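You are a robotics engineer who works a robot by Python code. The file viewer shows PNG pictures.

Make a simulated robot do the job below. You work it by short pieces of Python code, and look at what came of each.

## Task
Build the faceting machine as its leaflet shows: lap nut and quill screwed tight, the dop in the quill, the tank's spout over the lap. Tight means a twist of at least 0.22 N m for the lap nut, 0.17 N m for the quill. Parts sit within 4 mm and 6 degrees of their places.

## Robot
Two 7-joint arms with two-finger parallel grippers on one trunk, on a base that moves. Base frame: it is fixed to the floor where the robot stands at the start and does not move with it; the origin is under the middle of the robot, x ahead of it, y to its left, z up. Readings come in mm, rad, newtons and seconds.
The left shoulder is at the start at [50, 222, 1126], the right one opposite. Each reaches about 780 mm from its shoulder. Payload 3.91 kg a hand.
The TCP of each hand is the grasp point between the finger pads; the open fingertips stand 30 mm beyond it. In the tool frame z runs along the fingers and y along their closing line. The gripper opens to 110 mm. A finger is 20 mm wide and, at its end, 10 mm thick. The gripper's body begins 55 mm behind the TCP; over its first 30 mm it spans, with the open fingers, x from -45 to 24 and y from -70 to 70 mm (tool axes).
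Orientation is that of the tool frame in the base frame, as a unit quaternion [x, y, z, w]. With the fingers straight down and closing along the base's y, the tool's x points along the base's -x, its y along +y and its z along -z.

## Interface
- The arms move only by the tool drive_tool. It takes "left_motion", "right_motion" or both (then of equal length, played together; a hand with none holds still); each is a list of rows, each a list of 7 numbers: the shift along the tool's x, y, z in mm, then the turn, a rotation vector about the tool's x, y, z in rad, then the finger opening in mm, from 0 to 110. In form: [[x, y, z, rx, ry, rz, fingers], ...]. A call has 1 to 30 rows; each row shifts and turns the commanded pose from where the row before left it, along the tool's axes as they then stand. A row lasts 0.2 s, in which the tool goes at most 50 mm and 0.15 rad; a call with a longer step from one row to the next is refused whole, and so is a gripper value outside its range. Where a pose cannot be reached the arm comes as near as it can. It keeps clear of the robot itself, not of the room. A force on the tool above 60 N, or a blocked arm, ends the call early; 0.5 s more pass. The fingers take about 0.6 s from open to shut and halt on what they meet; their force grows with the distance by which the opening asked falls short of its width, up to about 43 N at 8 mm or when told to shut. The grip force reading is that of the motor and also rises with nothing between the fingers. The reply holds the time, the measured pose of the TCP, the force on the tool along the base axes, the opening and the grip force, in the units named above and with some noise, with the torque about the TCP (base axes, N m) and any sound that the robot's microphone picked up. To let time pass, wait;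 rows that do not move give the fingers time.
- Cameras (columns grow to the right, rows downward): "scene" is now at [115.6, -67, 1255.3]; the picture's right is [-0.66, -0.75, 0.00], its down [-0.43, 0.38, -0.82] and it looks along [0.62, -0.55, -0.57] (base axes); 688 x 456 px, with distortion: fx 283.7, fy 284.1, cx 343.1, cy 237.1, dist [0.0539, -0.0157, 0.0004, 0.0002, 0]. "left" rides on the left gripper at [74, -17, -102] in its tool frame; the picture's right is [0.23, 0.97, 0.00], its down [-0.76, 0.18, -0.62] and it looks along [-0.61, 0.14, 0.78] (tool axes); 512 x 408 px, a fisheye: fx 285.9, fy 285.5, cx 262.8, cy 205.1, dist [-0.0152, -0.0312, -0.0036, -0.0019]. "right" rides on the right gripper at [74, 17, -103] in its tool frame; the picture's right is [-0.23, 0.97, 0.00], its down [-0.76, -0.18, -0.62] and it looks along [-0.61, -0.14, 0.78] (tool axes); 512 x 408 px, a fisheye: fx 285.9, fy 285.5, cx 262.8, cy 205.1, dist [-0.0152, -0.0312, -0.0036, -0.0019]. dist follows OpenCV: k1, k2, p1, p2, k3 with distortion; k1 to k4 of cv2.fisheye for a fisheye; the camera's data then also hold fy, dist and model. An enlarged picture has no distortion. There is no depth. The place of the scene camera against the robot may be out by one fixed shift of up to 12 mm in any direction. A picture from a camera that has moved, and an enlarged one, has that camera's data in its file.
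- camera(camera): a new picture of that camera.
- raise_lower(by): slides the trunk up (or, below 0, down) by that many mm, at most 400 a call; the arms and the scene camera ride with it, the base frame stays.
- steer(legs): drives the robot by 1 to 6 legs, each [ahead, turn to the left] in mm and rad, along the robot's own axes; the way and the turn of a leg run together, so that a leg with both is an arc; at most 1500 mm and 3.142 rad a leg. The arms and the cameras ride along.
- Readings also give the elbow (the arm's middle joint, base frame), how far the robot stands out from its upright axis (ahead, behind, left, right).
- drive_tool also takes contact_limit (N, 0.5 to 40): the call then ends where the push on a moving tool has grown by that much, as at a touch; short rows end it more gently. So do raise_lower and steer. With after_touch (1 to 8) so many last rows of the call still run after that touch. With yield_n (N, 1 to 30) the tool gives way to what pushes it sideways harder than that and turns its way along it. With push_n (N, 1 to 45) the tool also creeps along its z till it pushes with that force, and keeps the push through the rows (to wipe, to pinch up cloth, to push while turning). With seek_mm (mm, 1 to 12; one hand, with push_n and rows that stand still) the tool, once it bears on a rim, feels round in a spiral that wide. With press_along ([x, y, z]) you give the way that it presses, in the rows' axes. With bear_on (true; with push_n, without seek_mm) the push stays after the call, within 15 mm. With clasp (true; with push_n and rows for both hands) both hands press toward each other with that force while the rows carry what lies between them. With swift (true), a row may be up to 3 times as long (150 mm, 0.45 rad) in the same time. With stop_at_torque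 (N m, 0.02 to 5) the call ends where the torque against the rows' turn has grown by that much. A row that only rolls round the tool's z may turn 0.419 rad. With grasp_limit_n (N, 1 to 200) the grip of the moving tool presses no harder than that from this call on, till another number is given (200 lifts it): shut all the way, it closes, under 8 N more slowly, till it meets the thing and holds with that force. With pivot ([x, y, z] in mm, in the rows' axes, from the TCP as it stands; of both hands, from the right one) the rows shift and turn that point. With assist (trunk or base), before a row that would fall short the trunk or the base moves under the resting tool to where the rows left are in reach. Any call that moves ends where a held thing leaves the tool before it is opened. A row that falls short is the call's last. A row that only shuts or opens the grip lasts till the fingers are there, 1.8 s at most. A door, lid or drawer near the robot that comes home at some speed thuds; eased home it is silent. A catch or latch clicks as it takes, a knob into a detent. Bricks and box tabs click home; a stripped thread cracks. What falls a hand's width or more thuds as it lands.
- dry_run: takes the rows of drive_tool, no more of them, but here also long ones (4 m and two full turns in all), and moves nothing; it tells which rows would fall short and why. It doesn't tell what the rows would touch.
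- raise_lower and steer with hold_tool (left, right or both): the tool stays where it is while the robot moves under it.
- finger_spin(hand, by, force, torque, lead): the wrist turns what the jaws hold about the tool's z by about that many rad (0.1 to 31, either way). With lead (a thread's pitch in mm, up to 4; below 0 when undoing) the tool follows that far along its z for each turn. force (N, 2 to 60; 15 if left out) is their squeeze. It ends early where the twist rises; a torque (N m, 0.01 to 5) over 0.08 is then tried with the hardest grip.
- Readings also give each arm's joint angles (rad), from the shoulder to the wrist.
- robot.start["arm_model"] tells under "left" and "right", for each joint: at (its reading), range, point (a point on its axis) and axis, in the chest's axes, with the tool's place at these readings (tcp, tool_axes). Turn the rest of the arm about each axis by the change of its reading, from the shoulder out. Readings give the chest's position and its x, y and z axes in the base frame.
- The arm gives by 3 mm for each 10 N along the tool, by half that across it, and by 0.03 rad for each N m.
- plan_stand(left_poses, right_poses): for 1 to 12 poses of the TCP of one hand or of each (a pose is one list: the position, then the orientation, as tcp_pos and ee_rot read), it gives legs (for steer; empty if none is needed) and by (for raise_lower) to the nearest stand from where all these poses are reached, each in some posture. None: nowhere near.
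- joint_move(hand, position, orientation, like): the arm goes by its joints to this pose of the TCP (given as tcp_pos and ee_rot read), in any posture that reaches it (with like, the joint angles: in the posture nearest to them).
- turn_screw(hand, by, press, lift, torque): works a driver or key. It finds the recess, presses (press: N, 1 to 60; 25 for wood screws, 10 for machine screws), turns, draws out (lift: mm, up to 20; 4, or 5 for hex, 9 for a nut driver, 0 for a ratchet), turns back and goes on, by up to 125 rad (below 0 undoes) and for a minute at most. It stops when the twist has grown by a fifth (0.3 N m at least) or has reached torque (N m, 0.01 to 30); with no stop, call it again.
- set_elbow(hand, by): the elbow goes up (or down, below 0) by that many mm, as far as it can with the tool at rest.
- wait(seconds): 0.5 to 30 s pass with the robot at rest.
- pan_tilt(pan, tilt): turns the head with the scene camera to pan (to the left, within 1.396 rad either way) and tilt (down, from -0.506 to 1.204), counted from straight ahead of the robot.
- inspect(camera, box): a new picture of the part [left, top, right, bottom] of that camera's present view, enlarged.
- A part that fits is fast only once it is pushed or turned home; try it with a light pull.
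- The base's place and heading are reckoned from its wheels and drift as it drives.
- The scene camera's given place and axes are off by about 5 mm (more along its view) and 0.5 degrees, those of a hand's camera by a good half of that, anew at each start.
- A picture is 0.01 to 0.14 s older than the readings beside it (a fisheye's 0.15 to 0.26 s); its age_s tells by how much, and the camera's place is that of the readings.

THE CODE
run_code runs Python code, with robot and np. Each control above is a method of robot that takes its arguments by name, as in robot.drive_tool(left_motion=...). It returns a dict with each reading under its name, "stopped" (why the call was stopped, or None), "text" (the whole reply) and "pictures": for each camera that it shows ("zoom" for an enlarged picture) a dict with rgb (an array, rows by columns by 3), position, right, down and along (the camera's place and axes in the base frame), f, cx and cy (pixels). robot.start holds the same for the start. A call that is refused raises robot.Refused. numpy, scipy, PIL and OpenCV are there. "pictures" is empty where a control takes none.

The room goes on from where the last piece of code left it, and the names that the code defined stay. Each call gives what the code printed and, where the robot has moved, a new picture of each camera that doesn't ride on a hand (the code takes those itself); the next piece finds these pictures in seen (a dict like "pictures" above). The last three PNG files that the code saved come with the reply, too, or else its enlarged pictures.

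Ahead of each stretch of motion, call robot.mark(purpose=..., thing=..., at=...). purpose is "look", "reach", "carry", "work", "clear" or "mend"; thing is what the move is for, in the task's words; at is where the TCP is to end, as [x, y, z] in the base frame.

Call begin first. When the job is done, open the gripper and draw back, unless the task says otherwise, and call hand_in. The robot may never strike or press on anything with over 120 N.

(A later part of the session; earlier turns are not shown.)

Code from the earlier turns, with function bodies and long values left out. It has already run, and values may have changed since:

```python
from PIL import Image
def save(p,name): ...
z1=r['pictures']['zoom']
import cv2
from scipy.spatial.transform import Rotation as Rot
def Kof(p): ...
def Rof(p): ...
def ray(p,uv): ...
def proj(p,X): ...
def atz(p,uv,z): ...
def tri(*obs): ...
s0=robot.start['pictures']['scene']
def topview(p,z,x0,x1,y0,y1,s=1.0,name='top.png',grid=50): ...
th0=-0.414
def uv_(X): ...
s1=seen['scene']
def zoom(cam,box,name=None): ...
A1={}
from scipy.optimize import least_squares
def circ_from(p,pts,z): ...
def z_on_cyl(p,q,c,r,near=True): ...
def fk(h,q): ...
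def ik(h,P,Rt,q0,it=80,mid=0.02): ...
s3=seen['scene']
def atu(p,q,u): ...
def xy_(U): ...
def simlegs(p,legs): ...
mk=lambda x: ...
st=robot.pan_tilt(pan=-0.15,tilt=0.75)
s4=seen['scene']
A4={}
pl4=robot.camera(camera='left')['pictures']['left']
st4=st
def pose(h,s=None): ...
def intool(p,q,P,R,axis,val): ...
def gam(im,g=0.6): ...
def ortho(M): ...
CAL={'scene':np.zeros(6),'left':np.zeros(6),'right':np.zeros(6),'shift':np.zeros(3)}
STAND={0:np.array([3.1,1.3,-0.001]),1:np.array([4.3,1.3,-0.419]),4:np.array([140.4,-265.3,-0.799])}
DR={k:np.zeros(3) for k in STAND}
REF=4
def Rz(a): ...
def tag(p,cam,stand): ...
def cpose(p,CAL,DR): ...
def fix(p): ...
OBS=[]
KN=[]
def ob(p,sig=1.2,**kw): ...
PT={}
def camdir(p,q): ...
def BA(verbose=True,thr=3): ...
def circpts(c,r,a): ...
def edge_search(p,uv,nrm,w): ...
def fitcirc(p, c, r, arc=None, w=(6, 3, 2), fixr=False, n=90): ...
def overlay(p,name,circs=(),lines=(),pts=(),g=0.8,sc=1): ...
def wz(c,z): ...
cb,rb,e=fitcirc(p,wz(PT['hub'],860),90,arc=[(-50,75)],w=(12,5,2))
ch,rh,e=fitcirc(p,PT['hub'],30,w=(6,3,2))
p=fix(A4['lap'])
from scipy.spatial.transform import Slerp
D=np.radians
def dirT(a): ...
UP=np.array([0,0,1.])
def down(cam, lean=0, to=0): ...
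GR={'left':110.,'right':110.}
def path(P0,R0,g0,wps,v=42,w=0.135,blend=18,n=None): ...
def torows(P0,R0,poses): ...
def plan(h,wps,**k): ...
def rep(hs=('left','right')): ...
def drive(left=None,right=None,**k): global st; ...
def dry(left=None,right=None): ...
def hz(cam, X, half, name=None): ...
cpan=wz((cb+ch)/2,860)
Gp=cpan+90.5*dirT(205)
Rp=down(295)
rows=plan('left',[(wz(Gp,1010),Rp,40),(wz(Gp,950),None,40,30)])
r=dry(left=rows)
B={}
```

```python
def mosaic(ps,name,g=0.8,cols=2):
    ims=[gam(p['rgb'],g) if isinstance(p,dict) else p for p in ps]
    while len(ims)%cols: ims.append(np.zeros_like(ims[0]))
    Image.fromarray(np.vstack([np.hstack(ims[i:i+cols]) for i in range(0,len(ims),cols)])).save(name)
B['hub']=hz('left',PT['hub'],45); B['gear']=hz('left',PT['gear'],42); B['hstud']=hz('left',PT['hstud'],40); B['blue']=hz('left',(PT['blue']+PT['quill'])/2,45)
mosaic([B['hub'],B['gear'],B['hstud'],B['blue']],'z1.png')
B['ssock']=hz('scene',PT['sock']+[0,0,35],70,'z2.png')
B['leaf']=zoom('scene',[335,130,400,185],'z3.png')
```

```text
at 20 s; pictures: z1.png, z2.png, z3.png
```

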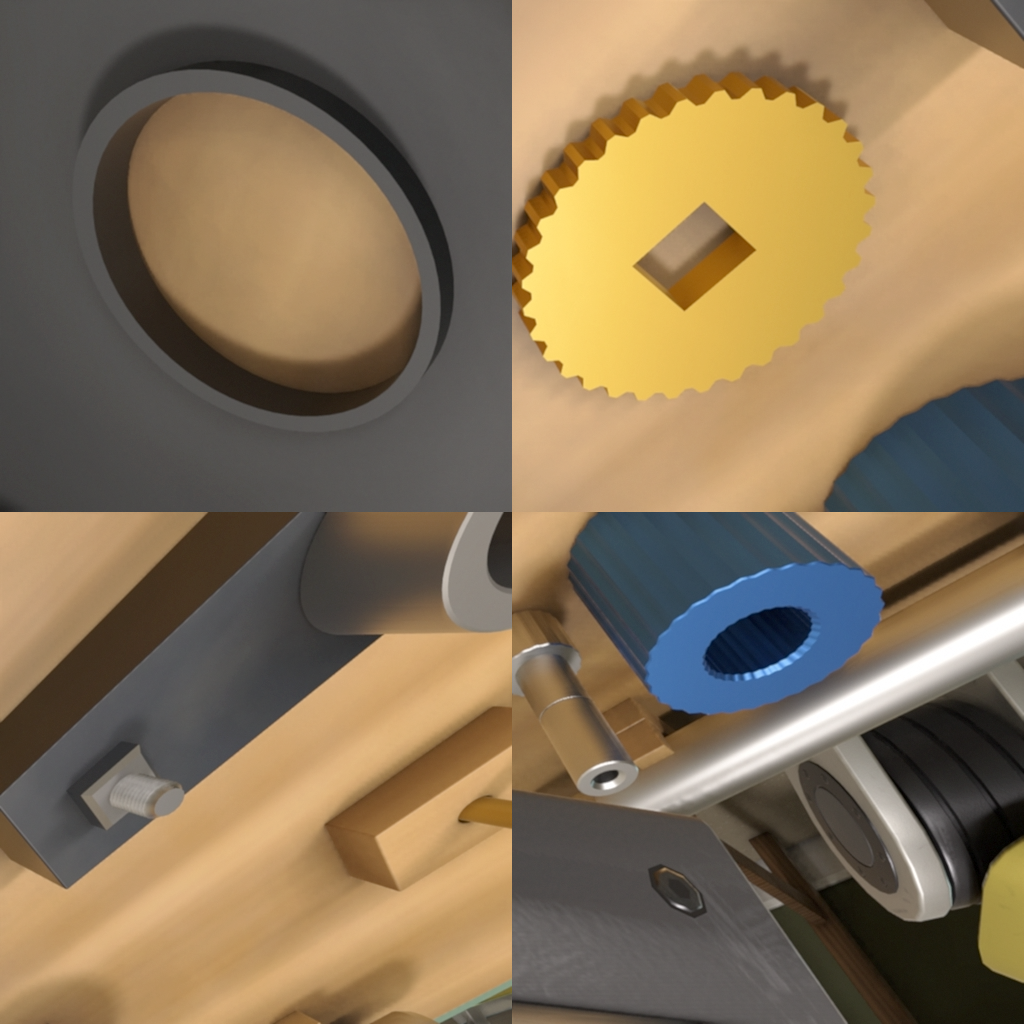

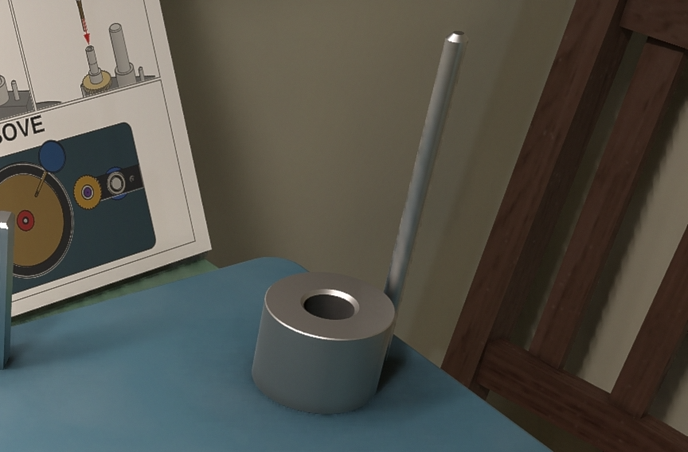

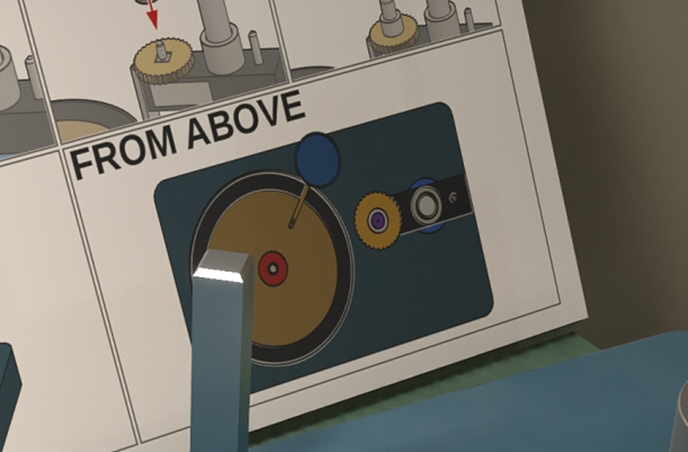

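```python
def obc(p,name,r,q=None,sig=0.6,z=None,**k):
    f=fix(p); z=PT[name][2] if z is None else z
    c0=PT[name] if q is None else atz(f,q,z); c,rr,e=fitcirc(f,c0,r,**k); print(' ',name,c,round(rr,2),round(e,2))
    OBS[:]=[o for o in OBS if not(o[0]==name and o[1] is p)]; OBS.append((name,p,proj(f,c)[0],sig)); return c,rr
obc(B['hub'],'hub',27.3,q=(262,264),w=(10,5,2)); obc(A4['pan'],'hub',27.8); obc(A4['lap'],'lap',74.9)
ob(B['gear'],gear=(182.5,258)); ob(B['hstud'],hstud=(168,290)); ob(B['blue'],blue=(251,132),quill=(96,266)); ob(B['lap'],hstud=(201,437),hhole=(440,196))
OBS[:]=[o for o in OBS if not(o[0]=='hhole' and o[1] is B['lap'])]
ob(B['ssock'],sock=(330,303),rod=(456,33))
obc(A4['Lspin'],'flange',23.9,q=(256,250),z=922,w=(4,2)); obc(A4['spin'],'flange',23.9,q=(178,327),z=922,w=(3,2))
BA()
f=fix(B['pan']); print(fitcirc(f,wz(PT['hub'],PT['hub'][2]+22),92,w=(3,2)))
```

```text
hub [ 853.371 -333.359  871.776] 27.1 0.48
  hub [ 848.328 -329.166  871.776] 27.79 0.34
  lap [ 755.135 -514.747  895.359] 74.91 0.24
  flange [ 456.583 -665.156  922.   ] 23.92 0.11
  flange [ 456.632 -665.016  922.   ] 23.79 0.12
rms 0.698262911282488
  out gear scene 4 [-0.5    3.345]
scene [-5.528  6.981 -9.332] [ 0.089 -0.214 -0.538]
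left [ 0.395 -3.551  0.263] [-0.21  -0.445 -0.075]
right [ 3.846 -0.293  4.926] [ 0.243 -0.19   0.013]
shift [ 0.266  2.375 -2.639] []
{0: array([ 3.268, -0.75 , -0.   ]), 1: array([ 1.647, -2.09 ,  0.002]), 4: array([0., 0., 0.])}
bFR [ 386.999 -456.368  855.874] [ 537.891 -262.134  855.874]
blue [ 567.904 -307.136  899.348] [643.48  -52.736 899.348]
bush [ 620.864 -468.747  912.155] [ 756.978 -179.389  912.155]
flange [ 459.917 -670.276  916.614] [ 690.697 -428.638  916.614]
gear [ 656.707 -343.07   862.981] [739.236 -49.91  862.981]
gem [ 524.755 -434.426  916.294] [ 655.182 -186.629  916.294]
hhole [ 609.108 -500.91   884.077] [ 759.153 -213.564  884.077]
hstud [ 644.315 -411.358  905.337] [ 755.362 -117.415  905.337]
hub [ 857.455 -329.918  863.997] [917.734  42.887 863.997]
lBL [ 671.006 -618.996  847.533] [ 863.325 -296.774  847.533]
lTL [ 801.738 -670.906 1111.836] [1003.895 -291.708 1111.836]
lTR [  618.792 -1009.961  1117.676] [ 972.798 -675.715 1117.676]
lap [ 760.505 -517.187  890.067] [ 904.308 -167.563  890.067]
post [ 506.062 -786.868  965.974] [ 779.846 -516.816  965.974]
quill [ 587.512 -260.595  911.997] [642.709  -2.239 911.997]
rod [ 372.265 -890.722 1038.745] [ 699.131 -665.72  1038.745]
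sock [ 385.024 -854.459  936.4  ] [ 696.224 -627.389  936.4  ]
stud [ 460.444 -670.723  942.909] [ 691.36  -428.835  942.909]
(array([ 858.192, -328.19 ,  885.997]), np.float64(93.71763903737741), 0.1954350300520405)
at 20 s; pictures: none, as the robot has not moved
```

```python
cpan=np.array([856.5,-329.8,854]); Gp=cpan+92*dirT(205)
robot.mark(purpose='reach',thing='splash pan',at=list(wz(Gp,894)))
drive(left=plan('left',[(wz(Gp,930),Rp,40,25),(wz(Gp,894),None,40,20)]))
B['hub2']=hz('left',PT['hub'],62); B['gear2']=hz('left',PT['gear'],50); B['hstud2']=hz('left',PT['hstud'],35); B['f2']=hz('left',wz(Gp,875),75)
mosaic([B['hub2'],B['gear2'],B['hstud2'],B['f2']],'z1.png'); save(B['hub2']['full'],'l.png')
```

```text
left P [ 764.3 -333.3  892.6] uv [833.809   2.316 892.6  ] z [ 0.     0.006 -1.   ] cam -64.8 F [0.5, 0.8, -0.3] M [0.0, 0.0, 0.0] gap 40.0 0.1 q [1.752, 1.052, -1.983, 1.401, -1.442, 1.339, -0.433]
t 21.2 chest [136.6, -268.2, 1125.7] | stops so far: 1
at 21 s; pictures: scene, z1.png, l.png
```

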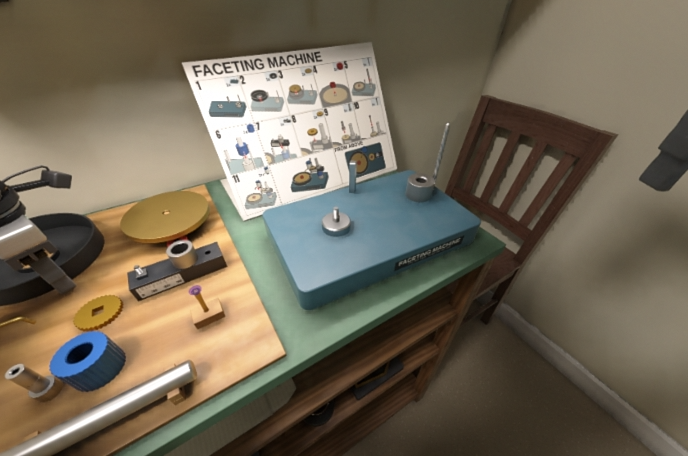

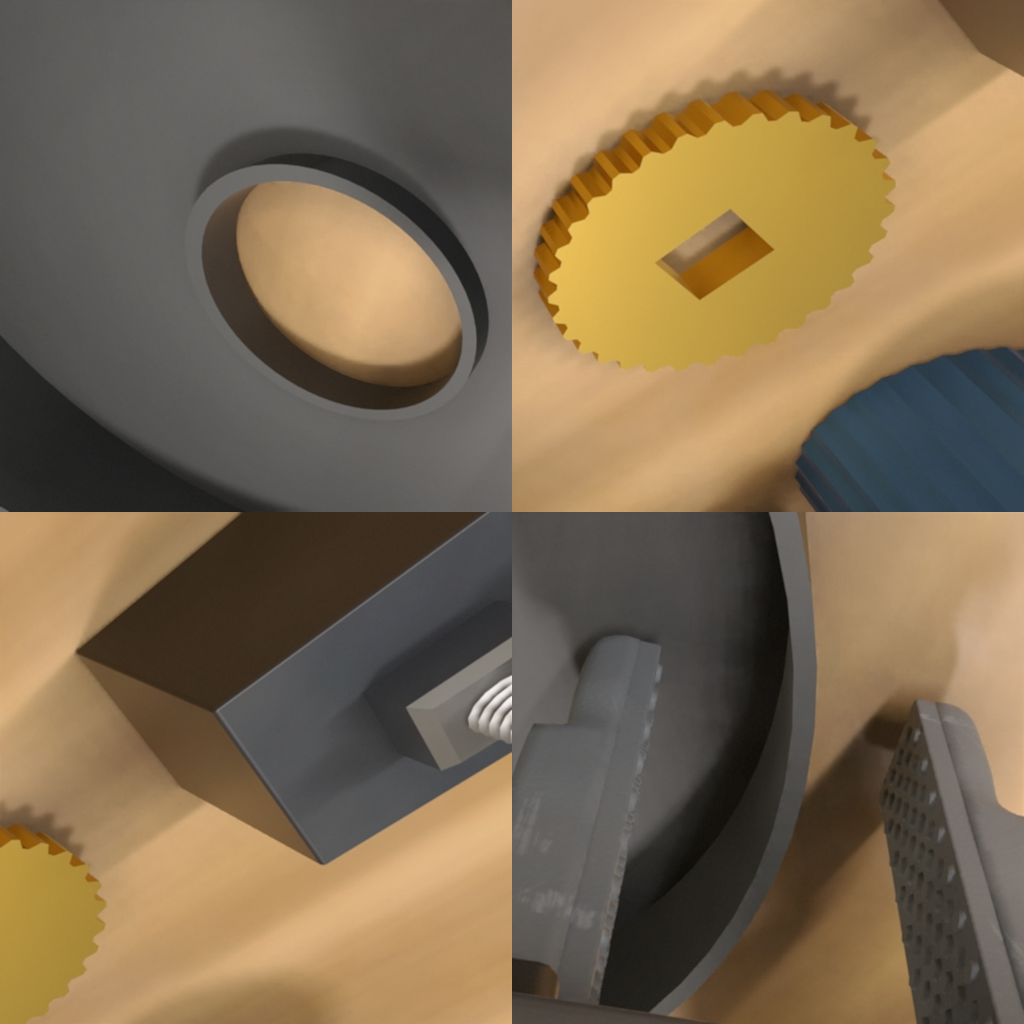

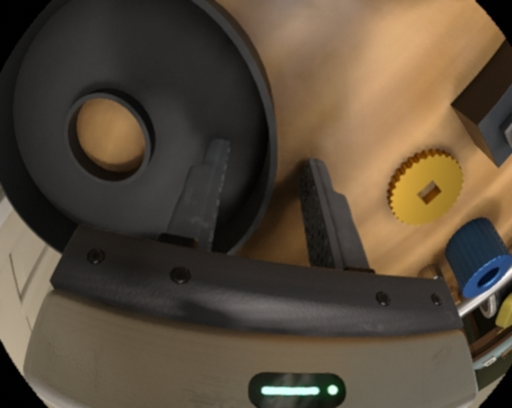

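```python
obc(B['hub2'],'hub',28.3,q=(338,305),w=(10,5,2))
OBS[:]=[o for o in OBS if not(o[0]=='gear' and o[1] is A4['pan'])]
ob(B['gear'],g1=(192,202),g2=(244,250),g3=(173,311),g4=(121,266)); ob(B['gear2'],g1=(218,209),g2=(262,250),g3=(188,300),g4=(143,262))
ob(B['hstud'],hFL=(66,377)); ob(B['hstud2'],hBL=(217,199),hFL=(324,352),hBLb=(77,139)); ob(A4['lap'],hFL=(184,390),hBL=(178,329)); ob(B['lap'],hBL=(117,435),hFL=(154,478),hBLb=(96,428))
P,R=pose('left')
for q,X in [((149,133),(10,-20.5,30)),((406,188),(10,20.5,30))]: KN.append((P+R@np.array(X),B['f2'],np.array(q,float),3.))
BA()
print(fitcirc(fix(B['hub2']),PT['hub'],28.3,w=(3,2)),fitcirc(fix(B['hub']),PT['hub'],28.3,w=(3,2)))
print(fitcirc(fix(A4['lap']),PT['lap'],76))
# commanded pose bookkeeping
M1=pose('left',B['pan']['st']); C1=(wz(wz((cb+ch)/2,860)+90.5*dirT(205),950),Rp); Q=C1[1]@M1[1].T
CMD={'left':(C1[0]+Q@(wz(Gp,894)-M1[0]),Q@Rp),'right':pose('right',st4)}
print(CMD['left'][0],uv_(CMD['left'][1][:,2]),B['pan']['position'],B['blue']['position'],B['hub2']['position'],B['f2']['position'])
```

```text
hub [ 855.633 -330.912  863.997] 28.12 0.43
rms 0.9077667028601681
  out hub left 4 [-7.921  0.175]
scene [-5.526  6.175 -8.132] [ 0.02  -0.215 -0.627]
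left [ 0.101 -3.167  0.178] [-0.101 -0.429 -0.101]
right [ 4.032 -0.197  4.971] [ 0.287 -0.256 -0.003]
shift [-0.945  2.429 -2.279] []
{0: array([ 2.695, -0.1  ,  0.   ]), 1: array([ 1.51 , -2.177,  0.003]), 4: array([0., 0., 0.])}
bFR [ 386.343 -456.061  855.945] [ 537.166 -262.116  855.945]
blue [ 567.449 -306.865  898.845] [642.955 -52.67  898.845]
bush [ 620.836 -468.585  911.223] [ 756.887 -179.252  911.223]
flange [ 460.048 -670.646  915.749] [ 690.967 -428.924  915.749]
g1 [ 657.4   -350.754  857.325] [742.962 -56.667 857.325]
g2 [ 643.48  -345.01   857.173] [727.907 -57.007 857.173]
g3 [ 648.938 -331.117  857.073] [727.315 -42.092 857.073]
g4 [ 662.615 -336.733  856.749] [742.096 -41.732 856.749]
gear [ 656.121 -342.583  861.798] [738.504 -49.701 861.798]
gem [ 524.617 -434.271  915.749] [ 654.993 -186.543  915.749]
hBL [ 670.51  -400.429  882.822] [774.947 -96.871 882.822]
hBLb [ 663.589 -399.824  844.738] [768.368 -99.101 844.738]
hFL [ 634.503 -385.605  882.761] [736.019 -97.784 882.761]
hhole [ 608.96  -500.723  883.304] [ 758.943 -213.452  883.304]
hstud [ 643.863 -411.294  904.727] [ 754.922 -117.538  904.727]
hub [ 858.264 -329.163  862.061] [918.172  43.903 862.061]
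lBL [ 671.031 -618.844  846.568] [ 863.286 -296.625  846.568]
lTL [ 803.097 -671.138 1110.633] [1005.233 -291.374 1110.633]
lTR [  627.46  -1023.373  1114.837] [ 986.129 -684.506 1114.837]
lap [ 760.92  -516.983  888.723] [ 904.606 -167.21   888.723]
post [ 507.009 -787.999  964.685] [ 781.169 -517.471  964.685]
quill [ 587.047 -260.246  911.398] [642.143  -2.106 911.398]
rod [ 372.401 -890.094 1038.676] [ 699.002 -665.09  1038.676]
sock [ 385.079 -854.239  936.2  ] [ 696.186 -627.165  936.2  ]
stud [ 460.598 -671.068  942.163] [ 691.64  -429.089  942.163]
(array([ 858.343, -329.251,  862.061]), np.float64(28.4810135470487), 0.43908640311318237) (array([ 858.278, -329.027,  862.061]), np.float64(28.747080051193535), 0.5463225437900711)
(array([ 761.289, -517.028,  888.723]), np.float64(75.6909126622064), 0.2219244297425983)
[ 764.839 -332.704  892.937] [ 0.005  0.002 -1.   ] [ 777.7 -404.6 1054. ] [ 777.7 -404.6 1054. ] [ 782.8 -406.5  994.7] [ 782.8 -406.5  994.7]
at 21 s; pictures: none, as the robot has not moved
```

```python
for p,s in [(A4['Lspin'],st4),(B['gear'],B['gear']['st']),(B['gear2'],st)]:
    P,R=pose('left',s); print(R.T@(p['position']-P),R.T@p['along'],R.T@p['right'])
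    Pc=np.array(s['chest position']); Rc=np.array(s['chest axes']).T
    pf,Rf,_,_=fk('left',s['left_joint angles']); print('  fk diff',Pc+Rc@pf-P,Rot.from_matrix(Rc@Rf@R.T).as_rotvec())
for k in ('gear','gear2'):
    f=fix(B[k]); G=np.array([atz(f,o[2],862) for o in OBS if o[1] is B[k] and o[0] in('g1','g2','g3','g4')]); print(k,uv_(G.mean(0)),np.linalg.norm(G-np.roll(G,1,0),axis=1),uv_(f['position']))
for k in ('hub','hub2'):
    c,r,e=fitcirc(fix(B[k]),atz(fix(B[k]),proj(fix(B[k]),PT['hub'])[0],866),28,w=(3,2,2)); print(k,uv_(c),r,e)
mosaic([overlay(fix(B[k]),None,[(PT['hub'],28.5)]) for k in ('hub','hub2')],'z1.png')
for n in ('hBL','hFL','hBLb'):
    for o in OBS:
        if o[0]==n: print(n,o[1]['cam'],uv_(atz(fix(o[1]),o[2],883 if n!='hBLb' else 853)))
```

```text
[  72.638  -17.648 -103.   ] [-0.608  0.141  0.782] [0.227 0.974 0.001]
  fk diff [0.27  0.285 0.658] [-0.002  0.    -0.   ]
[  74.64   -17.13  -103.004] [-0.607  0.14   0.782] [0.227 0.974 0.003]
  fk diff [ 0.675  0.042 -0.661] [-0.001 -0.002  0.001]
[  73.072  -16.927 -102.464] [-0.606  0.14   0.783] [0.225 0.974 0.   ]
  fk diff [0.74  0.508 0.434] [-0.001 -0.001 -0.001]
gear [738.63  -49.573 862.   ] [14.56  14.582 14.596 14.632] [ 876.139  -59.493 1051.885]
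gear2 [740.399 -49.802 862.   ] [14.319 14.379 14.325 14.563] [881.579 -59.17  992.579]
hub [917.378  41.933 866.   ] 28.221690827482828 0.424753408651075
hub2 [917.199  40.787 866.   ] 27.64309983911206 0.4571033333602901
hBL left [775.072 -96.8   883.   ]
hBL scene [774.623 -96.955 883.   ]
hBL left [775.753 -97.034 883.   ]
hFL left [734.799 -98.054 883.   ]
hFL left [736.676 -97.583 883.   ]
hFL scene [737.012 -98.043 883.   ]
hFL left [735.072 -98.507 883.   ]
hBLb left [774.7   -96.876 853.   ]
hBLb left [772.613 -97.423 853.   ]
at 21 s; pictures: z1.png
```

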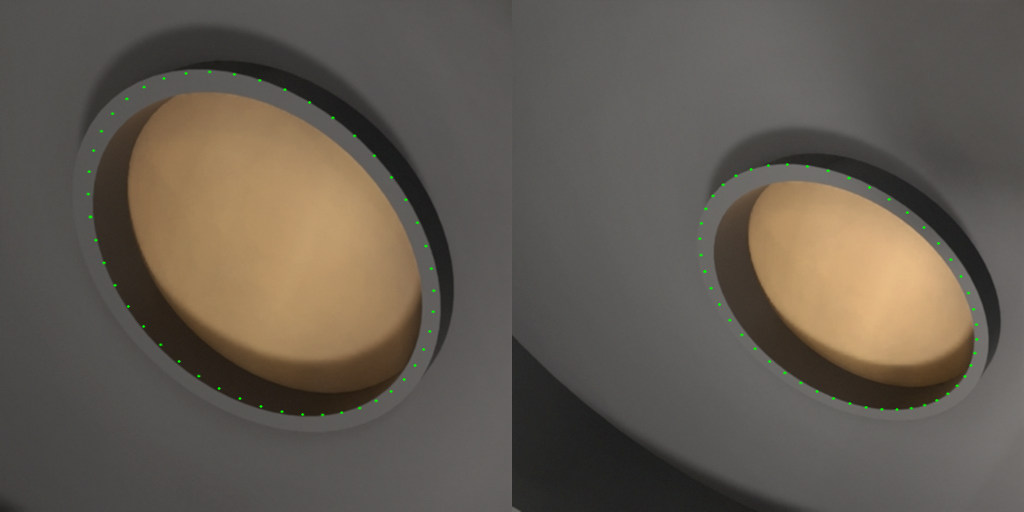

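```python
from scipy.sparse import lil_matrix
VN={}
def vkey(p): return (p['cam'],)+tuple(np.round(p['position'],1))
def cpose(p,CAL,DR,V=None):
    V=VN if V is None else V
    if 'R0' not in p: p['R0']=ortho(Rof(p))
    if 'vk' not in p: p['vk']=vkey(p)
    R=p['R0']; c=CAL[p['cam']]+V.get(p['vk'],0); o=np.array(p['position'])+R@c[:3]; R=R@cv2.Rodrigues(np.array(c[3:]))[0]
    S=STAND[p['stand']]
    if p['cam']=='scene': o=o+Rz(S[2])@CAL['shift']
    d=DR[p['stand']]; b=np.array([S[0],S[1],0]); Q=Rz(d[2])
    return b+Q@(o-b)+[d[0],d[1],0],Q@R
CON=[]
def BA(verbose=True,thr=3,show=None):
    names=sorted({o[0] for o in OBS}); names=[n for n in names if len({vkey(o[1]) for o in OBS if o[0]==n})>1]
    for n in names:
        if n not in PT: PT[n]=tri(*[(fix(o[1]),o[2]) for o in OBS if o[0]==n])[0]
    sts=[k for k in STAND if k!=REF]
    O=[(o[0],o[1],camdir(o[1],o[2]),o[3]) for o in OBS if o[0] in names]; Kn=[(o[0],o[1],camdir(o[1],o[2]),o[3]) for o in KN]
    vks=sorted({vkey(o[1]) for o in O+Kn})
    x0=np.r_[CAL['scene'],CAL['left'],CAL['right'],CAL['shift'],np.concatenate([DR[k] for k in sts]),np.concatenate([PT[n] for n in names]),np.concatenate([VN.get(k,np.zeros(6)) for k in vks])]
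    Z={k:np.zeros(3) for k in STAND}; b=21+3*len(sts); b2=b+3*len(names)
    def un(x):
        C={'scene':x[0:6],'left':x[6:12],'right':x[12:18],'shift':x[18:21]}; Dd={k:x[21+3*i:24+3*i] for i,k in enumerate(sts)}; Dd[REF]=np.zeros(3)
        return C,Dd,{n:x[b+3*i:b+3*i+3] for i,n in enumerate(names)},{k:x[b2+6*i:b2+6*i+6] for i,k in enumerate(vks)}
    rp={vkey(o[1]):o[1] for o in O+Kn}; vi=np.array([vks.index(vkey(o[1])) for o in O]); pi=np.array([names.index(o[0]) for o in O])
    dd=np.array([o[2][:2] for o in O]); ww=np.array([np.hypot(s/p['f']*(d@d if p.get('model')=='fisheye' else 1),0.0004*(d@d)) for n,p,d,s in O])
    def res(x):
        C,Dd,Pp,V=un(x); ps=[cpose(rp[k],C,Dd,V) for k in vks]; oo=np.array([a for a,_ in ps])[vi]; RR=np.array([a for _,a in ps])[vi]
        c=np.einsum('nij,ni->nj',RR,x[b:b2].reshape(-1,3)[pi]-oo); r=[((c[:,:2]/c[:,2:]-dd)/ww[:,None]).ravel()]
        for X,p,d,s in Kn:
            o,R=cpose(p,C,Z,V); c=R.T@(X-o); r.append((c[:2]/c[2]-d[:2])*p['f']/s)
        r+=[C['scene']/[4,4,6,.007,.007,.007],C['left']/[2,2,3,.004,.004,.004],C['right']/[2,2,3,.004,.004,.004],C['shift']/6]
        for k in sts: r.append(Dd[k]/[10,10,0.02])
        r.append((x[b2:].reshape(-1,6)/[.55,.55,.55,.001,.001,.001]).ravel())
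        for f in CON: r.append(np.atleast_1d(f(Pp)))
        return np.concatenate(r)
    s=least_squares(res,x0,loss='soft_l1',f_scale=2,x_scale='jac',max_nfev=15); C,Dd,Pp,V=un(s.x); CAL.update(C);DR.update(Dd);PT.update(Pp);VN.update(V)
    r=res(s.x); print('rms',np.sqrt(np.mean(r**2)))
    for i,o in enumerate(O+Kn):
        if np.abs(r[2*i:2*i+2]).max()>thr: print('  out',o[0],o[1]['cam'],o[1]['stand'],r[2*i:2*i+2])
    sd=np.sqrt(np.diag(np.linalg.pinv(s.jac.T@s.jac)))
    if verbose:
        for k,v in CAL.items(): print(k,v[:3],np.degrees(v[3:]))
        print(DR)
    for i,n in enumerate(names):
        if verbose or (show and n in show): print(n,PT[n],uv_(PT[n]),np.round(sd[b+3*i:b+3*i+3],1))
def obp(p,name,pts,z,sig=0.7,**k):
    f=fix(p); c,r,e=circ_from(f,pts,z); c,r,e=fitcirc(f,c,r,w=(2.5,2),**k); print(' ',name,c,uv_(c),round(r,2),round(e,2))
    OBS[:]=[o for o in OBS if not(o[0]==name and o[1] is p)]; OBS.append((name,p,proj(f,c)[0],sig)); return c,r
obp(B['hub'],'hub',[(93,200),(198,92),(422,305),(315,416)],865)
obp(B['hub2'],'hub',[(202,250),(283,181),(462,337),(385,409)],865)
obp(A4['pan'],'hub',[(119,205),(225,149),(245,165),(150,220)],865)
BA()
def plan(h,wps,**k):
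    P0,R0=CMD[h]; return torows(P0,R0,path(P0,R0,GR[h],wps,**k))
def drive(left=None,right=None,**k):
    global st
    a={}
    if left is not None: a['left_motion']=left
    if right is not None: a['right_motion']=right
    st=robot.drive_tool(**a,**k); hs=[]
    for h,rw in (('left',left),('right',right)):
        if rw is None: continue
        hs.append(h); GR[h]=rw[-1][6]; P,R=CMD[h]
        for x in rw: P=P+R@np.array(x[:3]); R=R@Rot.from_rotvec(x[3:6]).as_matrix()
        CMD[h]=(P,R)
        if st['stopped'] or 'push_n' in k or 'yield_n' in k: CMD[h]=pose(h)
        else: print('err',pose(h)[0]-P,Rot.from_matrix(pose(h)[1]@R.T).as_rotvec())
    rep(hs); return st
```

```text
hub [ 857.773 -328.631  865.   ] [917.507  44.192 865.   ] 26.83 0.21
  hub [ 855.747 -329.617  865.   ] [916.05   42.475 865.   ] 26.42 0.2
  hub [ 856.025 -328.806  865.   ] [915.977  43.329 865.   ] 26.36 0.12
rms 0.5467892449992392
scene [-4.87   5.879 -8.638] [-0.    -0.271 -0.586]
left [-0.224 -3.073  0.244] [-0.117 -0.35   0.001]
right [ 3.065 -0.57   4.751] [ 0.186 -0.079  0.033]
shift [-0.515  3.171 -2.228] []
{0: array([ 2.467, -1.163,  0.001]), 1: array([-1.199, -3.107,  0.004]), 4: array([0., 0., 0.])}
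bFR [ 386.783 -456.772  854.889] [ 537.855 -262.591  854.889] [2.1 2.4 2.9]
blue [ 567.641 -306.618  899.118] [643.03  -52.367 899.118] [0.6 0.5 0.8]
bush [ 620.39  -468.144  912.045] [ 756.302 -179.028  912.045] [1.7 0.9 1.4]
flange [ 459.25  -669.324  916.94 ] [ 689.704 -428.035  916.94 ] [1.4 1.4 2. ]
g1 [ 658.552 -351.053  859.401] [744.136 -56.477 859.401] [1.4 0.7 1.8]
g2 [ 644.973 -345.448  859.542] [729.45  -56.808 859.542] [1.5 0.8 1.8]
g3 [ 650.415 -331.71   859.456] [728.905 -42.041 859.456] [1.4 0.9 1.8]
g4 [ 663.771 -337.172  858.862] [743.331 -41.669 858.862] [1.3 0.9 1.9]
gear [ 656.244 -342.399  862.192] [738.542 -49.482 862.192] [0.5 0.5 0.8]
gem [ 524.632 -434.062  915.99 ] [ 654.923 -186.345  915.99 ] [1.  0.4 1.1]
hBL [ 670.333 -400.343  883.478] [774.75  -96.864 883.478] [0.6 0.4 0.8]
hBLb [ 664.327 -399.822  846.462] [769.042 -98.803 846.462] [3.1 0.5 4. ]
hFL [ 634.39  -385.439  883.663] [735.849 -97.677 883.663] [0.6 0.5 0.8]
hhole [ 609.096 -500.459  883.445] [ 758.961 -213.156  883.445] [2.6 1.3 2.4]
hstud [ 644.079 -410.984  905.068] [ 754.995 -117.167  905.068] [0.6 0.5 0.7]
hub [ 857.716 -328.311  863.786] [917.327  44.463 863.786] [0.7 0.7 1.1]
lBL [ 671.341 -618.647  846.46 ] [ 863.491 -296.32   846.46 ] [3.5 2.3 3.1]
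lTL [ 804.022 -671.556 1110.878] [1006.247 -291.384 1110.878] [8.  5.3 2.2]
lTR [ 612.407 -997.212 1119.622] [ 961.823 -666.611 1119.622] [51.  87.7 14.1]
lap [ 761.077 -516.658  889.167] [ 904.618 -166.849  889.167] [2.3 1.  1.7]
post [ 504.138 -783.569  967.381] [ 776.758 -514.57   967.381] [3.7 5.6 3.5]
quill [ 587.301 -260.011  911.632] [642.281  -1.789 911.632] [0.6 0.5 0.8]
rod [ 373.088 -891.053 1038.411] [ 700.017 -665.693 1038.411] [ 3.3 10.1  3.6]
sock [ 385.565 -854.335  936.167] [ 696.669 -627.057  936.167] [2.6 6.9 3.7]
stud [ 459.776 -669.79   943.211] [ 690.373 -428.25   943.211] [1.2 1.3 1.6]
at 21 s; pictures: none, as the robot has not moved
```

```python
robot.mark(purpose='reach',thing='splash pan',at=list(CMD['left'][0]))
drive(left=[[0,0,0,0,0,0,0]])
S=PT['flange'].copy(); off=92*dirT(205)
robot.mark(purpose='carry',thing='splash pan',at=list(wz(S+off,940)))
rows=plan('left',[(wz(CMD['left'][0],1000),Rp,0,30),(wz(S+off,1010),None,0),(wz(S+off,995),None,0,20)])
dry(left=rows); drive(left=rows)
B['p1']=hz('left',wz(S,945),70,'z1.png'); B['p1s']=hz('scene',wz(S,945),90,'z2.png')
```

```text
err [-0.639 -0.396 -0.537] [-0.    -0.     0.002]
left P [ 764.2 -333.1  892.4] uv [833.637   2.459 892.4  ] z [ 0.005  0.002 -1.   ] cam -65.0 F [0.9, -0.6, 0.0] M [-0.07, 0.1, -0.01] gap 2.5 42.5 q [1.752, 1.058, -1.983, 1.407, -1.443, 1.335, -0.433]
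t 21.8 chest [136.7, -268.2, 1125.7] | stops so far: 1
DRY 19 every row is in reach
err [-0.573 -0.721  0.4  ] [-0.001  0.001  0.003]
left P [ 366.7 -672.1  995.4] uv [ 606.09  -467.806  995.4  ] z [-0.001 -0.002 -1.   ] cam -64.8 F [0.0, 0.0, -1.6] M [0.0, 0.17, -0.03] gap 2.5 43.1 q [1.836, -0.194, -1.754, 1.049, -1.227, 1.501, 0.457]
t 25.9 chest [136.7, -268.3, 1126.2] | stops so far: 1
at 26 s; pictures: scene, z1.png, z2.png
```

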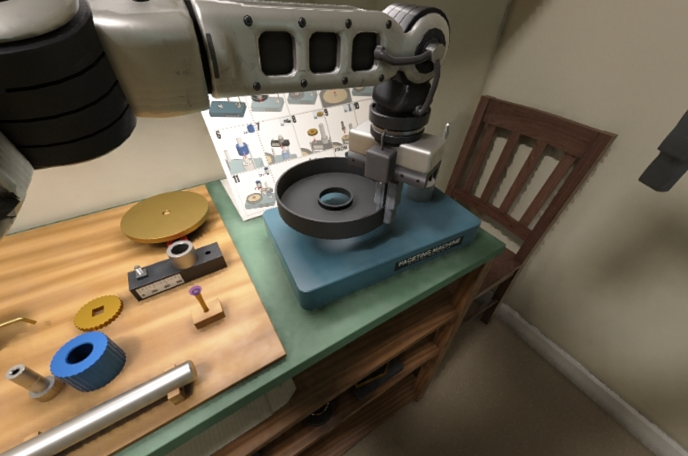

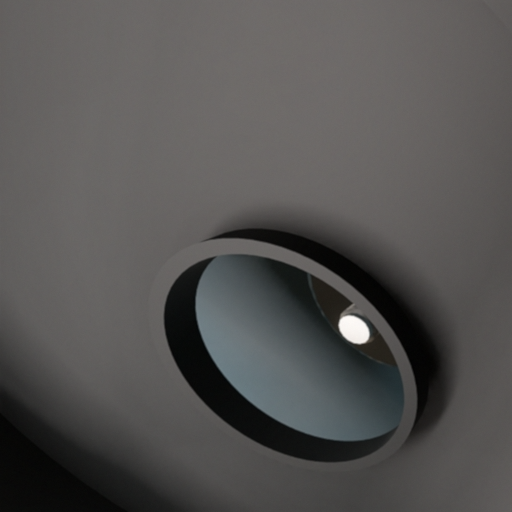

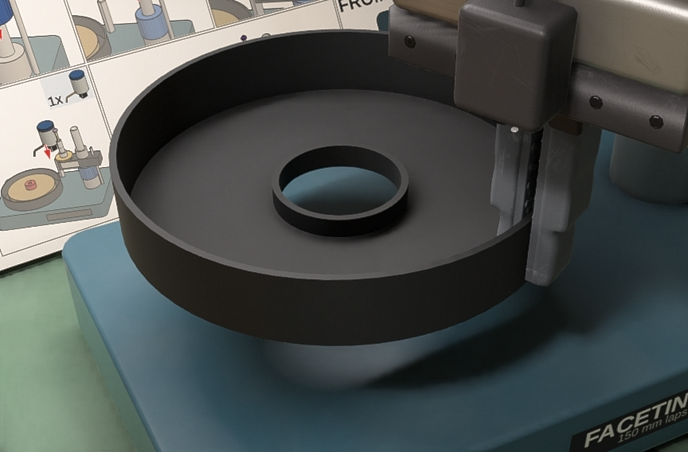

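```python
ob(B['p1'],stud=(354,329.5))
obp(B['p1'],'hubA',[(164,310),(235,253),(403,400),(335,462)],967)
obp(B['p1s'],'hubA',[(279,182),(340,152),(402,180),(340,215)],967)
BA(False,show=['stud','hubA','flange'])
f=fix(B['p1s']); c,r,e=circ_from(f,[(111,160),(340,30),(340,281),(520,225)],992); print(fitcirc(f,c,r,w=(2,2)),fitcirc(f,wz(c,957),r,arc=[(-70,45)],w=(5,2)))
```

```text
hubA [ 462.148 -663.6    967.   ] [ 690.055 -421.628  967.   ] 27.61 0.1
  hubA [ 463.375 -671.808  967.   ] [ 694.48  -428.649  967.   ] 26.44 0.15
rms 0.5696562490145763
flange [ 457.738 -667.95   918.281] [ 687.767 -427.385  918.281] [1.2 1.3 1.7]
hubA [ 460.505 -666.98   972.256] [ 689.91  -425.383  972.256] [0.8 0.8 1.1]
stud [ 457.273 -667.568  945.312] [ 687.188 -427.222  945.312] [0.5 0.6 0.8]
(array([ 462.875, -668.666,  992.   ]), np.float64(94.34714512932896), 0.2647616193561791) (array([ 465.392, -672.891,  957.   ]), np.float64(96.22170508814881), 0.09046447670904262)
at 26 s; pictures: none, as the robot has not moved
```

```python
def circ3(c,n,r,a,toward):
    e1=toward-c; e1=e1-n*(e1@n); e1/=np.linalg.norm(e1); e2=np.cross(n,e1)
    return c+r*(np.cos(a)[:,None]*e1+np.sin(a)[:,None]*e2)
def nrm_(t): n=np.array([t[0],t[1],1.]); return n/np.linalg.norm(n)
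def fitbody(items,c,t=(0,0),ex=(),w=(5,3,2,2),prior=None,show=None):
    # items: (picture, f(ex)->(h,r), arcs)
    x=np.r_[c,t,ex].astype(float)
    def pts(x,it,da=0):
        p,f,arc=it; h,r=f(x[5:]) if callable(f) else f; n=nrm_(x[3:5]); a=np.radians(np.concatenate([np.arange(u,v,4.) for u,v in (arc or [(-180,180)])]))+da
        return proj(p,circ3(x[:3]+h*n,n,r,a,p['position']))
    for ww in w:
        M=[]
        for it in items:
            uv=pts(x,it); tn=pts(x,it,0.01)-uv; tn/=np.linalg.norm(tn,axis=1)[:,None]; nr=np.c_[tn[:,1],-tn[:,0]]; E,ok=edge_search(it[0],uv,nr,ww); M.append((E,nr,ok))
        def f(x):
            r=[((pts(x,it)-E)*nr).sum(1)[ok] for it,(E,nr,ok) in zip(items,M)]
            return np.concatenate(r+([np.atleast_1d(prior(x))] if prior else []))
        s=least_squares(f,x,loss='cauchy',f_scale=0.7,x_scale='jac'); x=s.x
    print('fit c',x[:3],'uv',uv_(x[:3]),'tilt uv deg',np.degrees(uv_([x[3],x[4],0])[:2]),'ex',x[5:],'med',np.median(np.abs(s.fun)))
    if show:
        ims={}
        for it in items:
            im=ims.setdefault(id(it[0]),gam(it[0]['rgb'],0.7))
            for q in pts(x,it)[::2]: cv2.circle(im,tuple(int(v*16) for v in q),12,(0,255,0),-1,cv2.LINE_AA,4)
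        Image.fromarray(np.hstack([np.pad(im,((0,512-im.shape[0]),(0,0),(0,0))) for im in ims.values()])).save(show)
    return x
fs=fix(B['p1s']); fl=fix(B['p1'])
x=fitbody([(fl,lambda e:(0,e[0]),None),(fs,lambda e:(0,e[0]),None)],PT['hubA'],ex=[26.5])
x=fitbody([(fl,lambda e:(0,e[0]),None),(fs,lambda e:(0,e[0]),None),(fs,lambda e:(e[1],e[2]),[(-200,45)]),(fs,lambda e:(e[3],e[4]),[(-70,45)])],x[:3],x[3:5],ex=[x[5],23,94,-12,94],w=(6,4,2,2),show='z1.png')
```

```text
fit c [ 460.539 -667.034  972.303] uv [ 689.963 -425.419  972.303] tilt uv deg [ 0.36  -0.252] ex [26.499] med 0.2541369256448403
fit c [ 460.541 -667.016  972.312] uv [ 689.957 -425.402  972.312] tilt uv deg [ 0.358 -0.028] ex [ 26.529  21.695  94.612 -10.2    94.451] med 0.23166151304530103
at 26 s; pictures: z1.png
```

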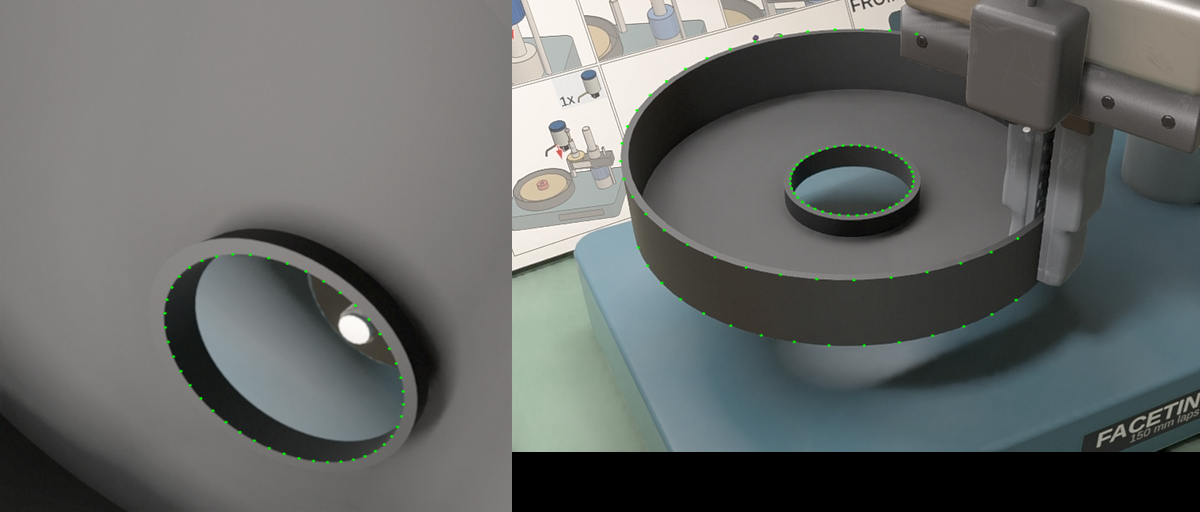

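```python
print(B['p1']['age_s'],B['p1s']['age_s'],B['hub2']['age_s'])
st=robot.wait(seconds=0.5); rep(['left'])
B['p2']=hz('left',wz(S,945),70,'z1.png'); B['p2s']=hz('scene',wz(S,945),90,'z2.png')
print(B['p1']['position'],B['p2']['position'],B['p1s']['position'],B['p2s']['position'])
for k in ('p1','p2'):
    p=dict(B[k]); f=fix(B['p1']); p.update({a:f[a] for a in ('position','right','down','along')}); p.pop('sm',None)
    print(k,fitcirc(p,PT['stud'],4,w=(8,4,2)),fitcirc(p,PT['hubA'],26.5,w=(4,2)))
for k in ('p1s','p2s'):
    p=dict(B[k]); f=fix(B['p1s']); p.update({a:f[a] for a in ('position','right','down','along')}); p.pop('sm',None)
    print(k,fitcirc(p,PT['hubA'],26.5,w=(3,2)))
```

```text
0.244 0.028 0.231
left P [ 366.8 -671.8  995.7] uv [ 606.06  -467.491  995.7  ] z [-0.001 -0.002 -1.   ] cam -64.8 F [0.3, 0.1, -1.2] M [-0.01, 0.12, 0.03] gap 2.5 42.8 q [1.838, -0.192, -1.754, 1.051, -1.227, 1.501, 0.457]
t 26.4 chest [136.6, -268.3, 1126.2] | stops so far: 1
[ 385.  -744.  1099.1] [ 385.2 -743.8 1099.3] [ 219.4 -373.6 1241.4] [ 219.3 -373.6 1241.4]
p1 (array([ 456.898, -667.687,  945.312]), np.float64(4.1459957281979225), 0.018522968252946786) (array([ 460.547, -666.962,  972.256]), np.float64(26.568983562562764), 0.0517682905437374)
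p2 (array([ 458.512, -666.17 ,  945.312]), np.float64(4.737041555044718), 0.45656970340894654) (array([ 460.547, -666.944,  972.256]), np.float64(26.559680437096493), 0.02439431975271887)
p1s (array([ 460.386, -667.017,  972.256]), np.float64(26.190203128324313), 0.19788003404304205)
p2s (array([ 460.822, -666.896,  972.256]), np.float64(26.202477938081415), 0.20224439906427705)
at 26 s; pictures: scene, z1.png, z2.png
```

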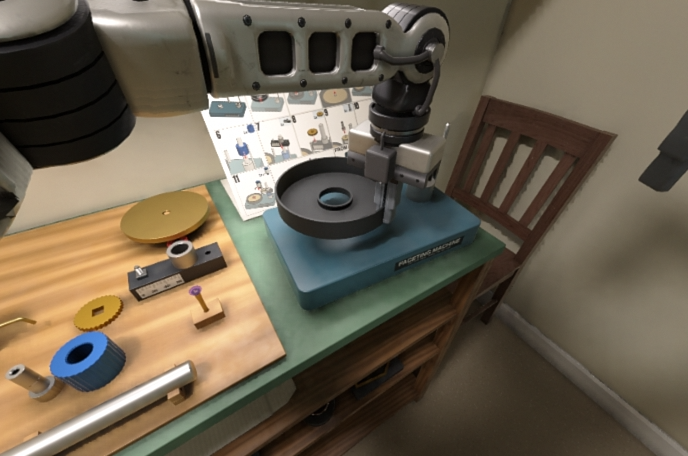

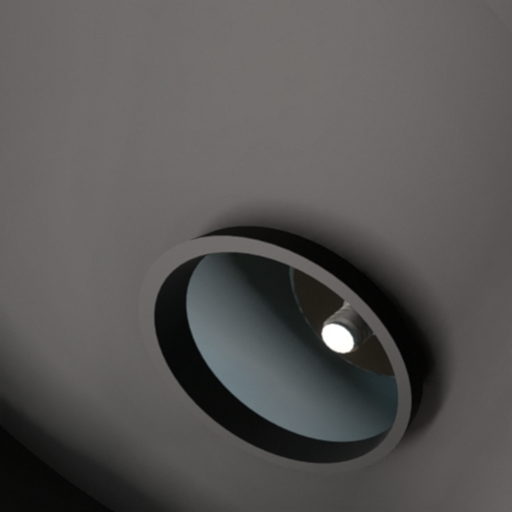

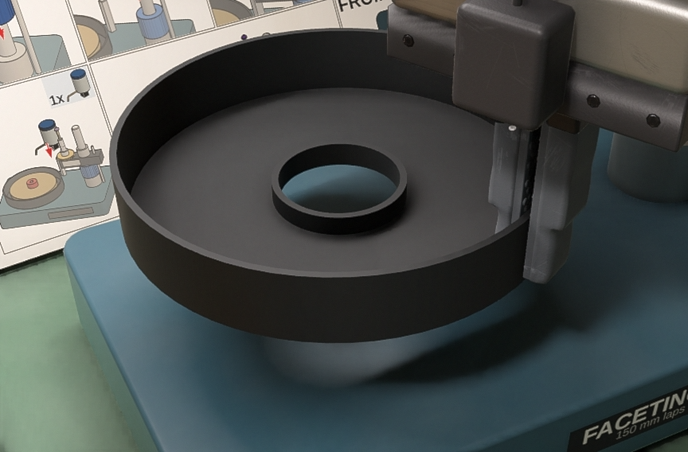

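```python
import inspect as _i
STALE={vkey(B[k]) for k in ('hub','hub2','p1')}
OBS[:]=[o for o in OBS if o[1] is not B['p1'] and o[1] is not B['p1s'] and o[1] is not A1['rf'] and o[0]!='lTR']
KN[:]=[o for o in KN if o[1] is not B['f2']]
def BA(verbose=True,thr=3,show=None):
    names=sorted({o[0] for o in OBS}); names=[n for n in names if len({vkey(o[1]) for o in OBS if o[0]==n})>1]
    for n in names:
        if n not in PT: PT[n]=tri(*[(fix(o[1]),o[2]) for o in OBS if o[0]==n])[0]
    sts=[k for k in STAND if k!=REF]
    O=[(o[0],o[1],camdir(o[1],o[2]),o[3]) for o in OBS if o[0] in names]; Kn=[(o[0],o[1],camdir(o[1],o[2]),o[3]) for o in KN]
    vks=sorted({vkey(o[1]) for o in O+Kn})
    x0=np.r_[CAL['scene'],CAL['left'],CAL['right'],CAL['shift'],np.concatenate([DR[k] for k in sts]),np.concatenate([PT[n] for n in names]),np.concatenate([VN.get(k,np.zeros(6)) for k in vks])]
    Z={k:np.zeros(3) for k in STAND}; b=21+3*len(sts); b2=b+3*len(names)
    def un(x):
        C={'scene':x[0:6],'left':x[6:12],'right':x[12:18],'shift':x[18:21]}; Dd={k:x[21+3*i:24+3*i] for i,k in enumerate(sts)}; Dd[REF]=np.zeros(3)
        return C,Dd,{n:x[b+3*i:b+3*i+3] for i,n in enumerate(names)},{k:x[b2+6*i:b2+6*i+6] for i,k in enumerate(vks)}
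    rp={vkey(o[1]):o[1] for o in O+Kn}; vi=np.array([vks.index(vkey(o[1])) for o in O]); pi=np.array([names.index(o[0]) for o in O])
    dd=np.array([o[2][:2] for o in O]); ww=np.array([np.hypot(s/p['f']*(d@d if p.get('model')=='fisheye' else 1),0.0004*(d@d)) for n,p,d,s in O])
    W=np.array([np.diag(1/np.array([.55,.55,.55,.001,.001,.001])) for k in vks])
    for i,k in enumerate(vks):
        if k in STALE: W[i]=np.diag([1,1,1,300,300,300.]); W[i][:3,:3]=np.diag([.5,.5,.15])@Rof(rp[k])
    def res(x):
        C,Dd,Pp,V=un(x); ps=[cpose(rp[k],C,Dd,V) for k in vks]; oo=np.array([a for a,_ in ps])[vi]; RR=np.array([a for _,a in ps])[vi]
        c=np.einsum('nij,ni->nj',RR,x[b:b2].reshape(-1,3)[pi]-oo); r=[((c[:,:2]/c[:,2:]-dd)/ww[:,None]).ravel()]
        for X,p,d,s in Kn:
            o,R=cpose(p,C,Z,V); c=R.T@(X-o); r.append((c[:2]/c[2]-d[:2])*p['f']/s)
        r+=[C['scene']/[4,4,6,.007,.007,.007],C['left']/[2,2,3,.004,.004,.004],C['right']/[2,2,3,.004,.004,.004],C['shift']/6]
        for k in sts: r.append(Dd[k]/[10,10,0.02])
        r.append(np.einsum('nij,nj->ni',W,x[b2:].reshape(-1,6)).ravel())
        for f in CON: r.append(np.atleast_1d(f(Pp)))
        return np.concatenate(r)
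    s=least_squares(res,x0,loss='soft_l1',f_scale=2,x_scale='jac',max_nfev=15); C,Dd,Pp,V=un(s.x); CAL.update(C);DR.update(Dd);PT.update(Pp);VN.update(V)
    r=res(s.x); print('rms',np.sqrt(np.mean(r**2)))
    for i,o in enumerate(O+Kn):
        if np.abs(r[2*i:2*i+2]).max()>thr: print('  out',o[0],o[1]['cam'],o[1]['stand'],r[2*i:2*i+2])
    sd=np.sqrt(np.diag(np.linalg.pinv(s.jac.T@s.jac)))
    if verbose:
        for k,v in CAL.items(): print(k,v[:3],np.degrees(v[3:]))
        print(DR)
    for i,n in enumerate(names):
        if verbose or (show and n in show): print(n,PT[n],uv_(PT[n]),np.round(sd[b+3*i:b+3*i+3],1))
ob(B['p2'],stud=(338,338.7))
obp(B['p2'],'hubA',[(154,310),(226,252),(398,400),(325,463)],972)
obp(B['p2s'],'hubA',[(278,181),(340,150),(400,179),(340,213)],972)
BA()
for k in ('hub','hub2'): print(Rof(B[k])@VN[vkey(B[k])][:3])
```

```text
hubA [ 460.117 -666.529  972.   ] [ 689.374 -425.127  972.   ] 26.61 0.06
  hubA [ 459.898 -666.738  972.   ] [ 689.257 -425.406  972.   ] 26.1 0.14
rms 0.4760536660902056
scene [-4.681  5.176 -7.454] [ 0.122 -0.318 -0.38 ]
left [-0.772 -3.328  0.654] [-0.103 -0.044  0.098]
right [ 3.012 -0.731  4.529] [ 0.063 -0.043  0.082]
shift [-2.849  3.366 -1.926] []
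{0: array([ 3.261, -1.716,  0.001]), 1: array([ 1.367, -3.35 ,  0.004]), 4: array([0., 0., 0.])}
bFR [ 387.051 -457.585  856.241] [ 538.428 -263.227  856.241] [2.8 3.7 4.1]
blue [ 565.604 -306.742  903.571] [641.216 -53.3   903.571] [1.  0.9 1.3]
bush [ 617.903 -467.196  916.426] [ 753.643 -179.16   916.426] [1.9 1.1 1.6]
flange [ 457.025 -665.794  921.302] [ 686.248 -425.698  921.302] [1.2 1.3 1.7]
g1 [ 657.283 -351.33   864.977] [743.086 -57.241 864.977] [1.8 1.1 2.2]
g2 [ 643.865 -345.831  865.278] [728.59  -57.605 865.278] [1.8 1.1 2.2]
g3 [ 649.277 -332.211  865.196] [728.066 -42.957 865.196] [1.8 1.3 2.3]
g4 [ 662.483 -337.566  864.462] [742.31  -42.548 864.462] [1.8 1.2 2.3]
gear [ 654.299 -342.42   866.721] [736.77  -50.284 866.721] [1.2 1.  1.3]
gem [ 523.093 -433.493  919.406] [ 653.285 -186.444  919.406] [1.1 0.6 1.3]
hBL [ 668.24  -400.147  887.883] [772.755 -97.526 887.883] [1.3 0.9 1.3]
hBLb [ 662.807 -399.755  851.795] [767.624 -99.353 851.795] [3.4 0.9 4.2]
hFL [ 632.341 -385.326  888.324] [733.927 -98.398 888.324] [1.2 0.9 1.3]
hhole [ 606.607 -499.212  888.035] [ 756.181 -213.016  888.035] [2.7 1.4 2.5]
hstud [ 642.087 -410.766  909.202] [ 753.084 -117.769  909.202] [1.2 0.9 1.2]
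hub [ 854.475 -328.839  869.254] [914.572  42.676 869.254] [1.8 1.3 1.7]
hubA [ 459.305 -666.885  971.773] [ 688.773 -425.779  971.773] [0.8 0.8 1.1]
lBL [ 667.879 -616.238  851.896] [ 859.353 -295.507  851.896] [3.6 2.4 3.1]
lTL [ 799.141 -669.537 1114.494] [1000.967 -291.5   1114.494] [8.1 5.3 2.2]
lap [ 757.623 -515.609  894.223] [ 901.035 -167.277  894.223] [2.6 1.3 1.9]
post [ 500.432 -778.073  971.954] [ 771.154 -511.03   971.954] [3.6 5.4 3.3]
quill [ 585.416 -260.391  915.982] [640.709  -2.895 915.982] [1.1 1.  1.3]
rod [ 369.639 -882.567 1042.083] [ 693.446 -659.311 1042.083] [3.2 9.9 3.4]
sock [ 383.024 -848.084  940.406] [ 691.829 -622.356  940.406] [2.5 6.8 3.5]
stud [ 456.785 -665.629  948.019] [ 685.961 -425.643  948.019] [0.6 0.7 0.9]
[-1.681  0.494  3.507]
[-1.002  0.223  5.743]
at 26 s; pictures: none, as the robot has not moved
```

```python
def settle(t=0.5):
    global st
    st=robot.wait(seconds=t); return st
T=CMD['left'][0]+wz(PT['stud']-PT['hubA'],0)
robot.mark(purpose='carry',thing='splash pan',at=list(wz(T,939.5)))
drive(left=plan('left',[(wz(T,958),Rp,0,20)])); settle()
B['p3']=hz('left',wz(PT['stud'],930),52); B['p3s']=hz('scene',wz(PT['stud'],930),58)
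mosaic([B['p3']],'z1.png',cols=1);mosaic([B['p3s']],'z2.png',cols=1)
fl=fix(B['p3']); fs=fix(B['p3s'])
x=fitbody([(fl,(0,26.5),None),(fs,(0,26.5),None)],wz(PT['stud'],934.5))
print(fitcirc(fl,PT['stud'],4.1,w=(6,3,2)),fitcirc(fl,x[:3],26.5,w=(3,2)))
```

```text
err [-0.453 -0.577  0.5  ] [-0.001  0.001  0.003]
left P [ 364.3 -670.7  958.5] uv [ 603.329 -467.49   958.5  ] z [-0.001 -0.002 -1.   ] cam -64.8 F [-0.5, -0.4, -1.2] M [-0.02, 0.15, 0.01] gap 2.5 43.2 q [1.777, -0.194, -1.796, 1.079, -1.265, 1.436, 0.48]
t 27.6 chest [136.7, -268.3, 1126.2] | stops so far: 1
fit c [ 455.96  -666.176  934.752] uv [ 685.426 -426.476  934.752] tilt uv deg [0.288 0.232] ex [] med 0.42576969010753896
(array([ 456.158, -665.756,  948.019]), np.float64(4.0926611507037896), 0.04466346128620367) (array([ 455.908, -666.216,  934.752]), np.float64(26.391381814272794), 0.13106819508936576)
at 28 s; pictures: scene, z1.png, z2.png
```

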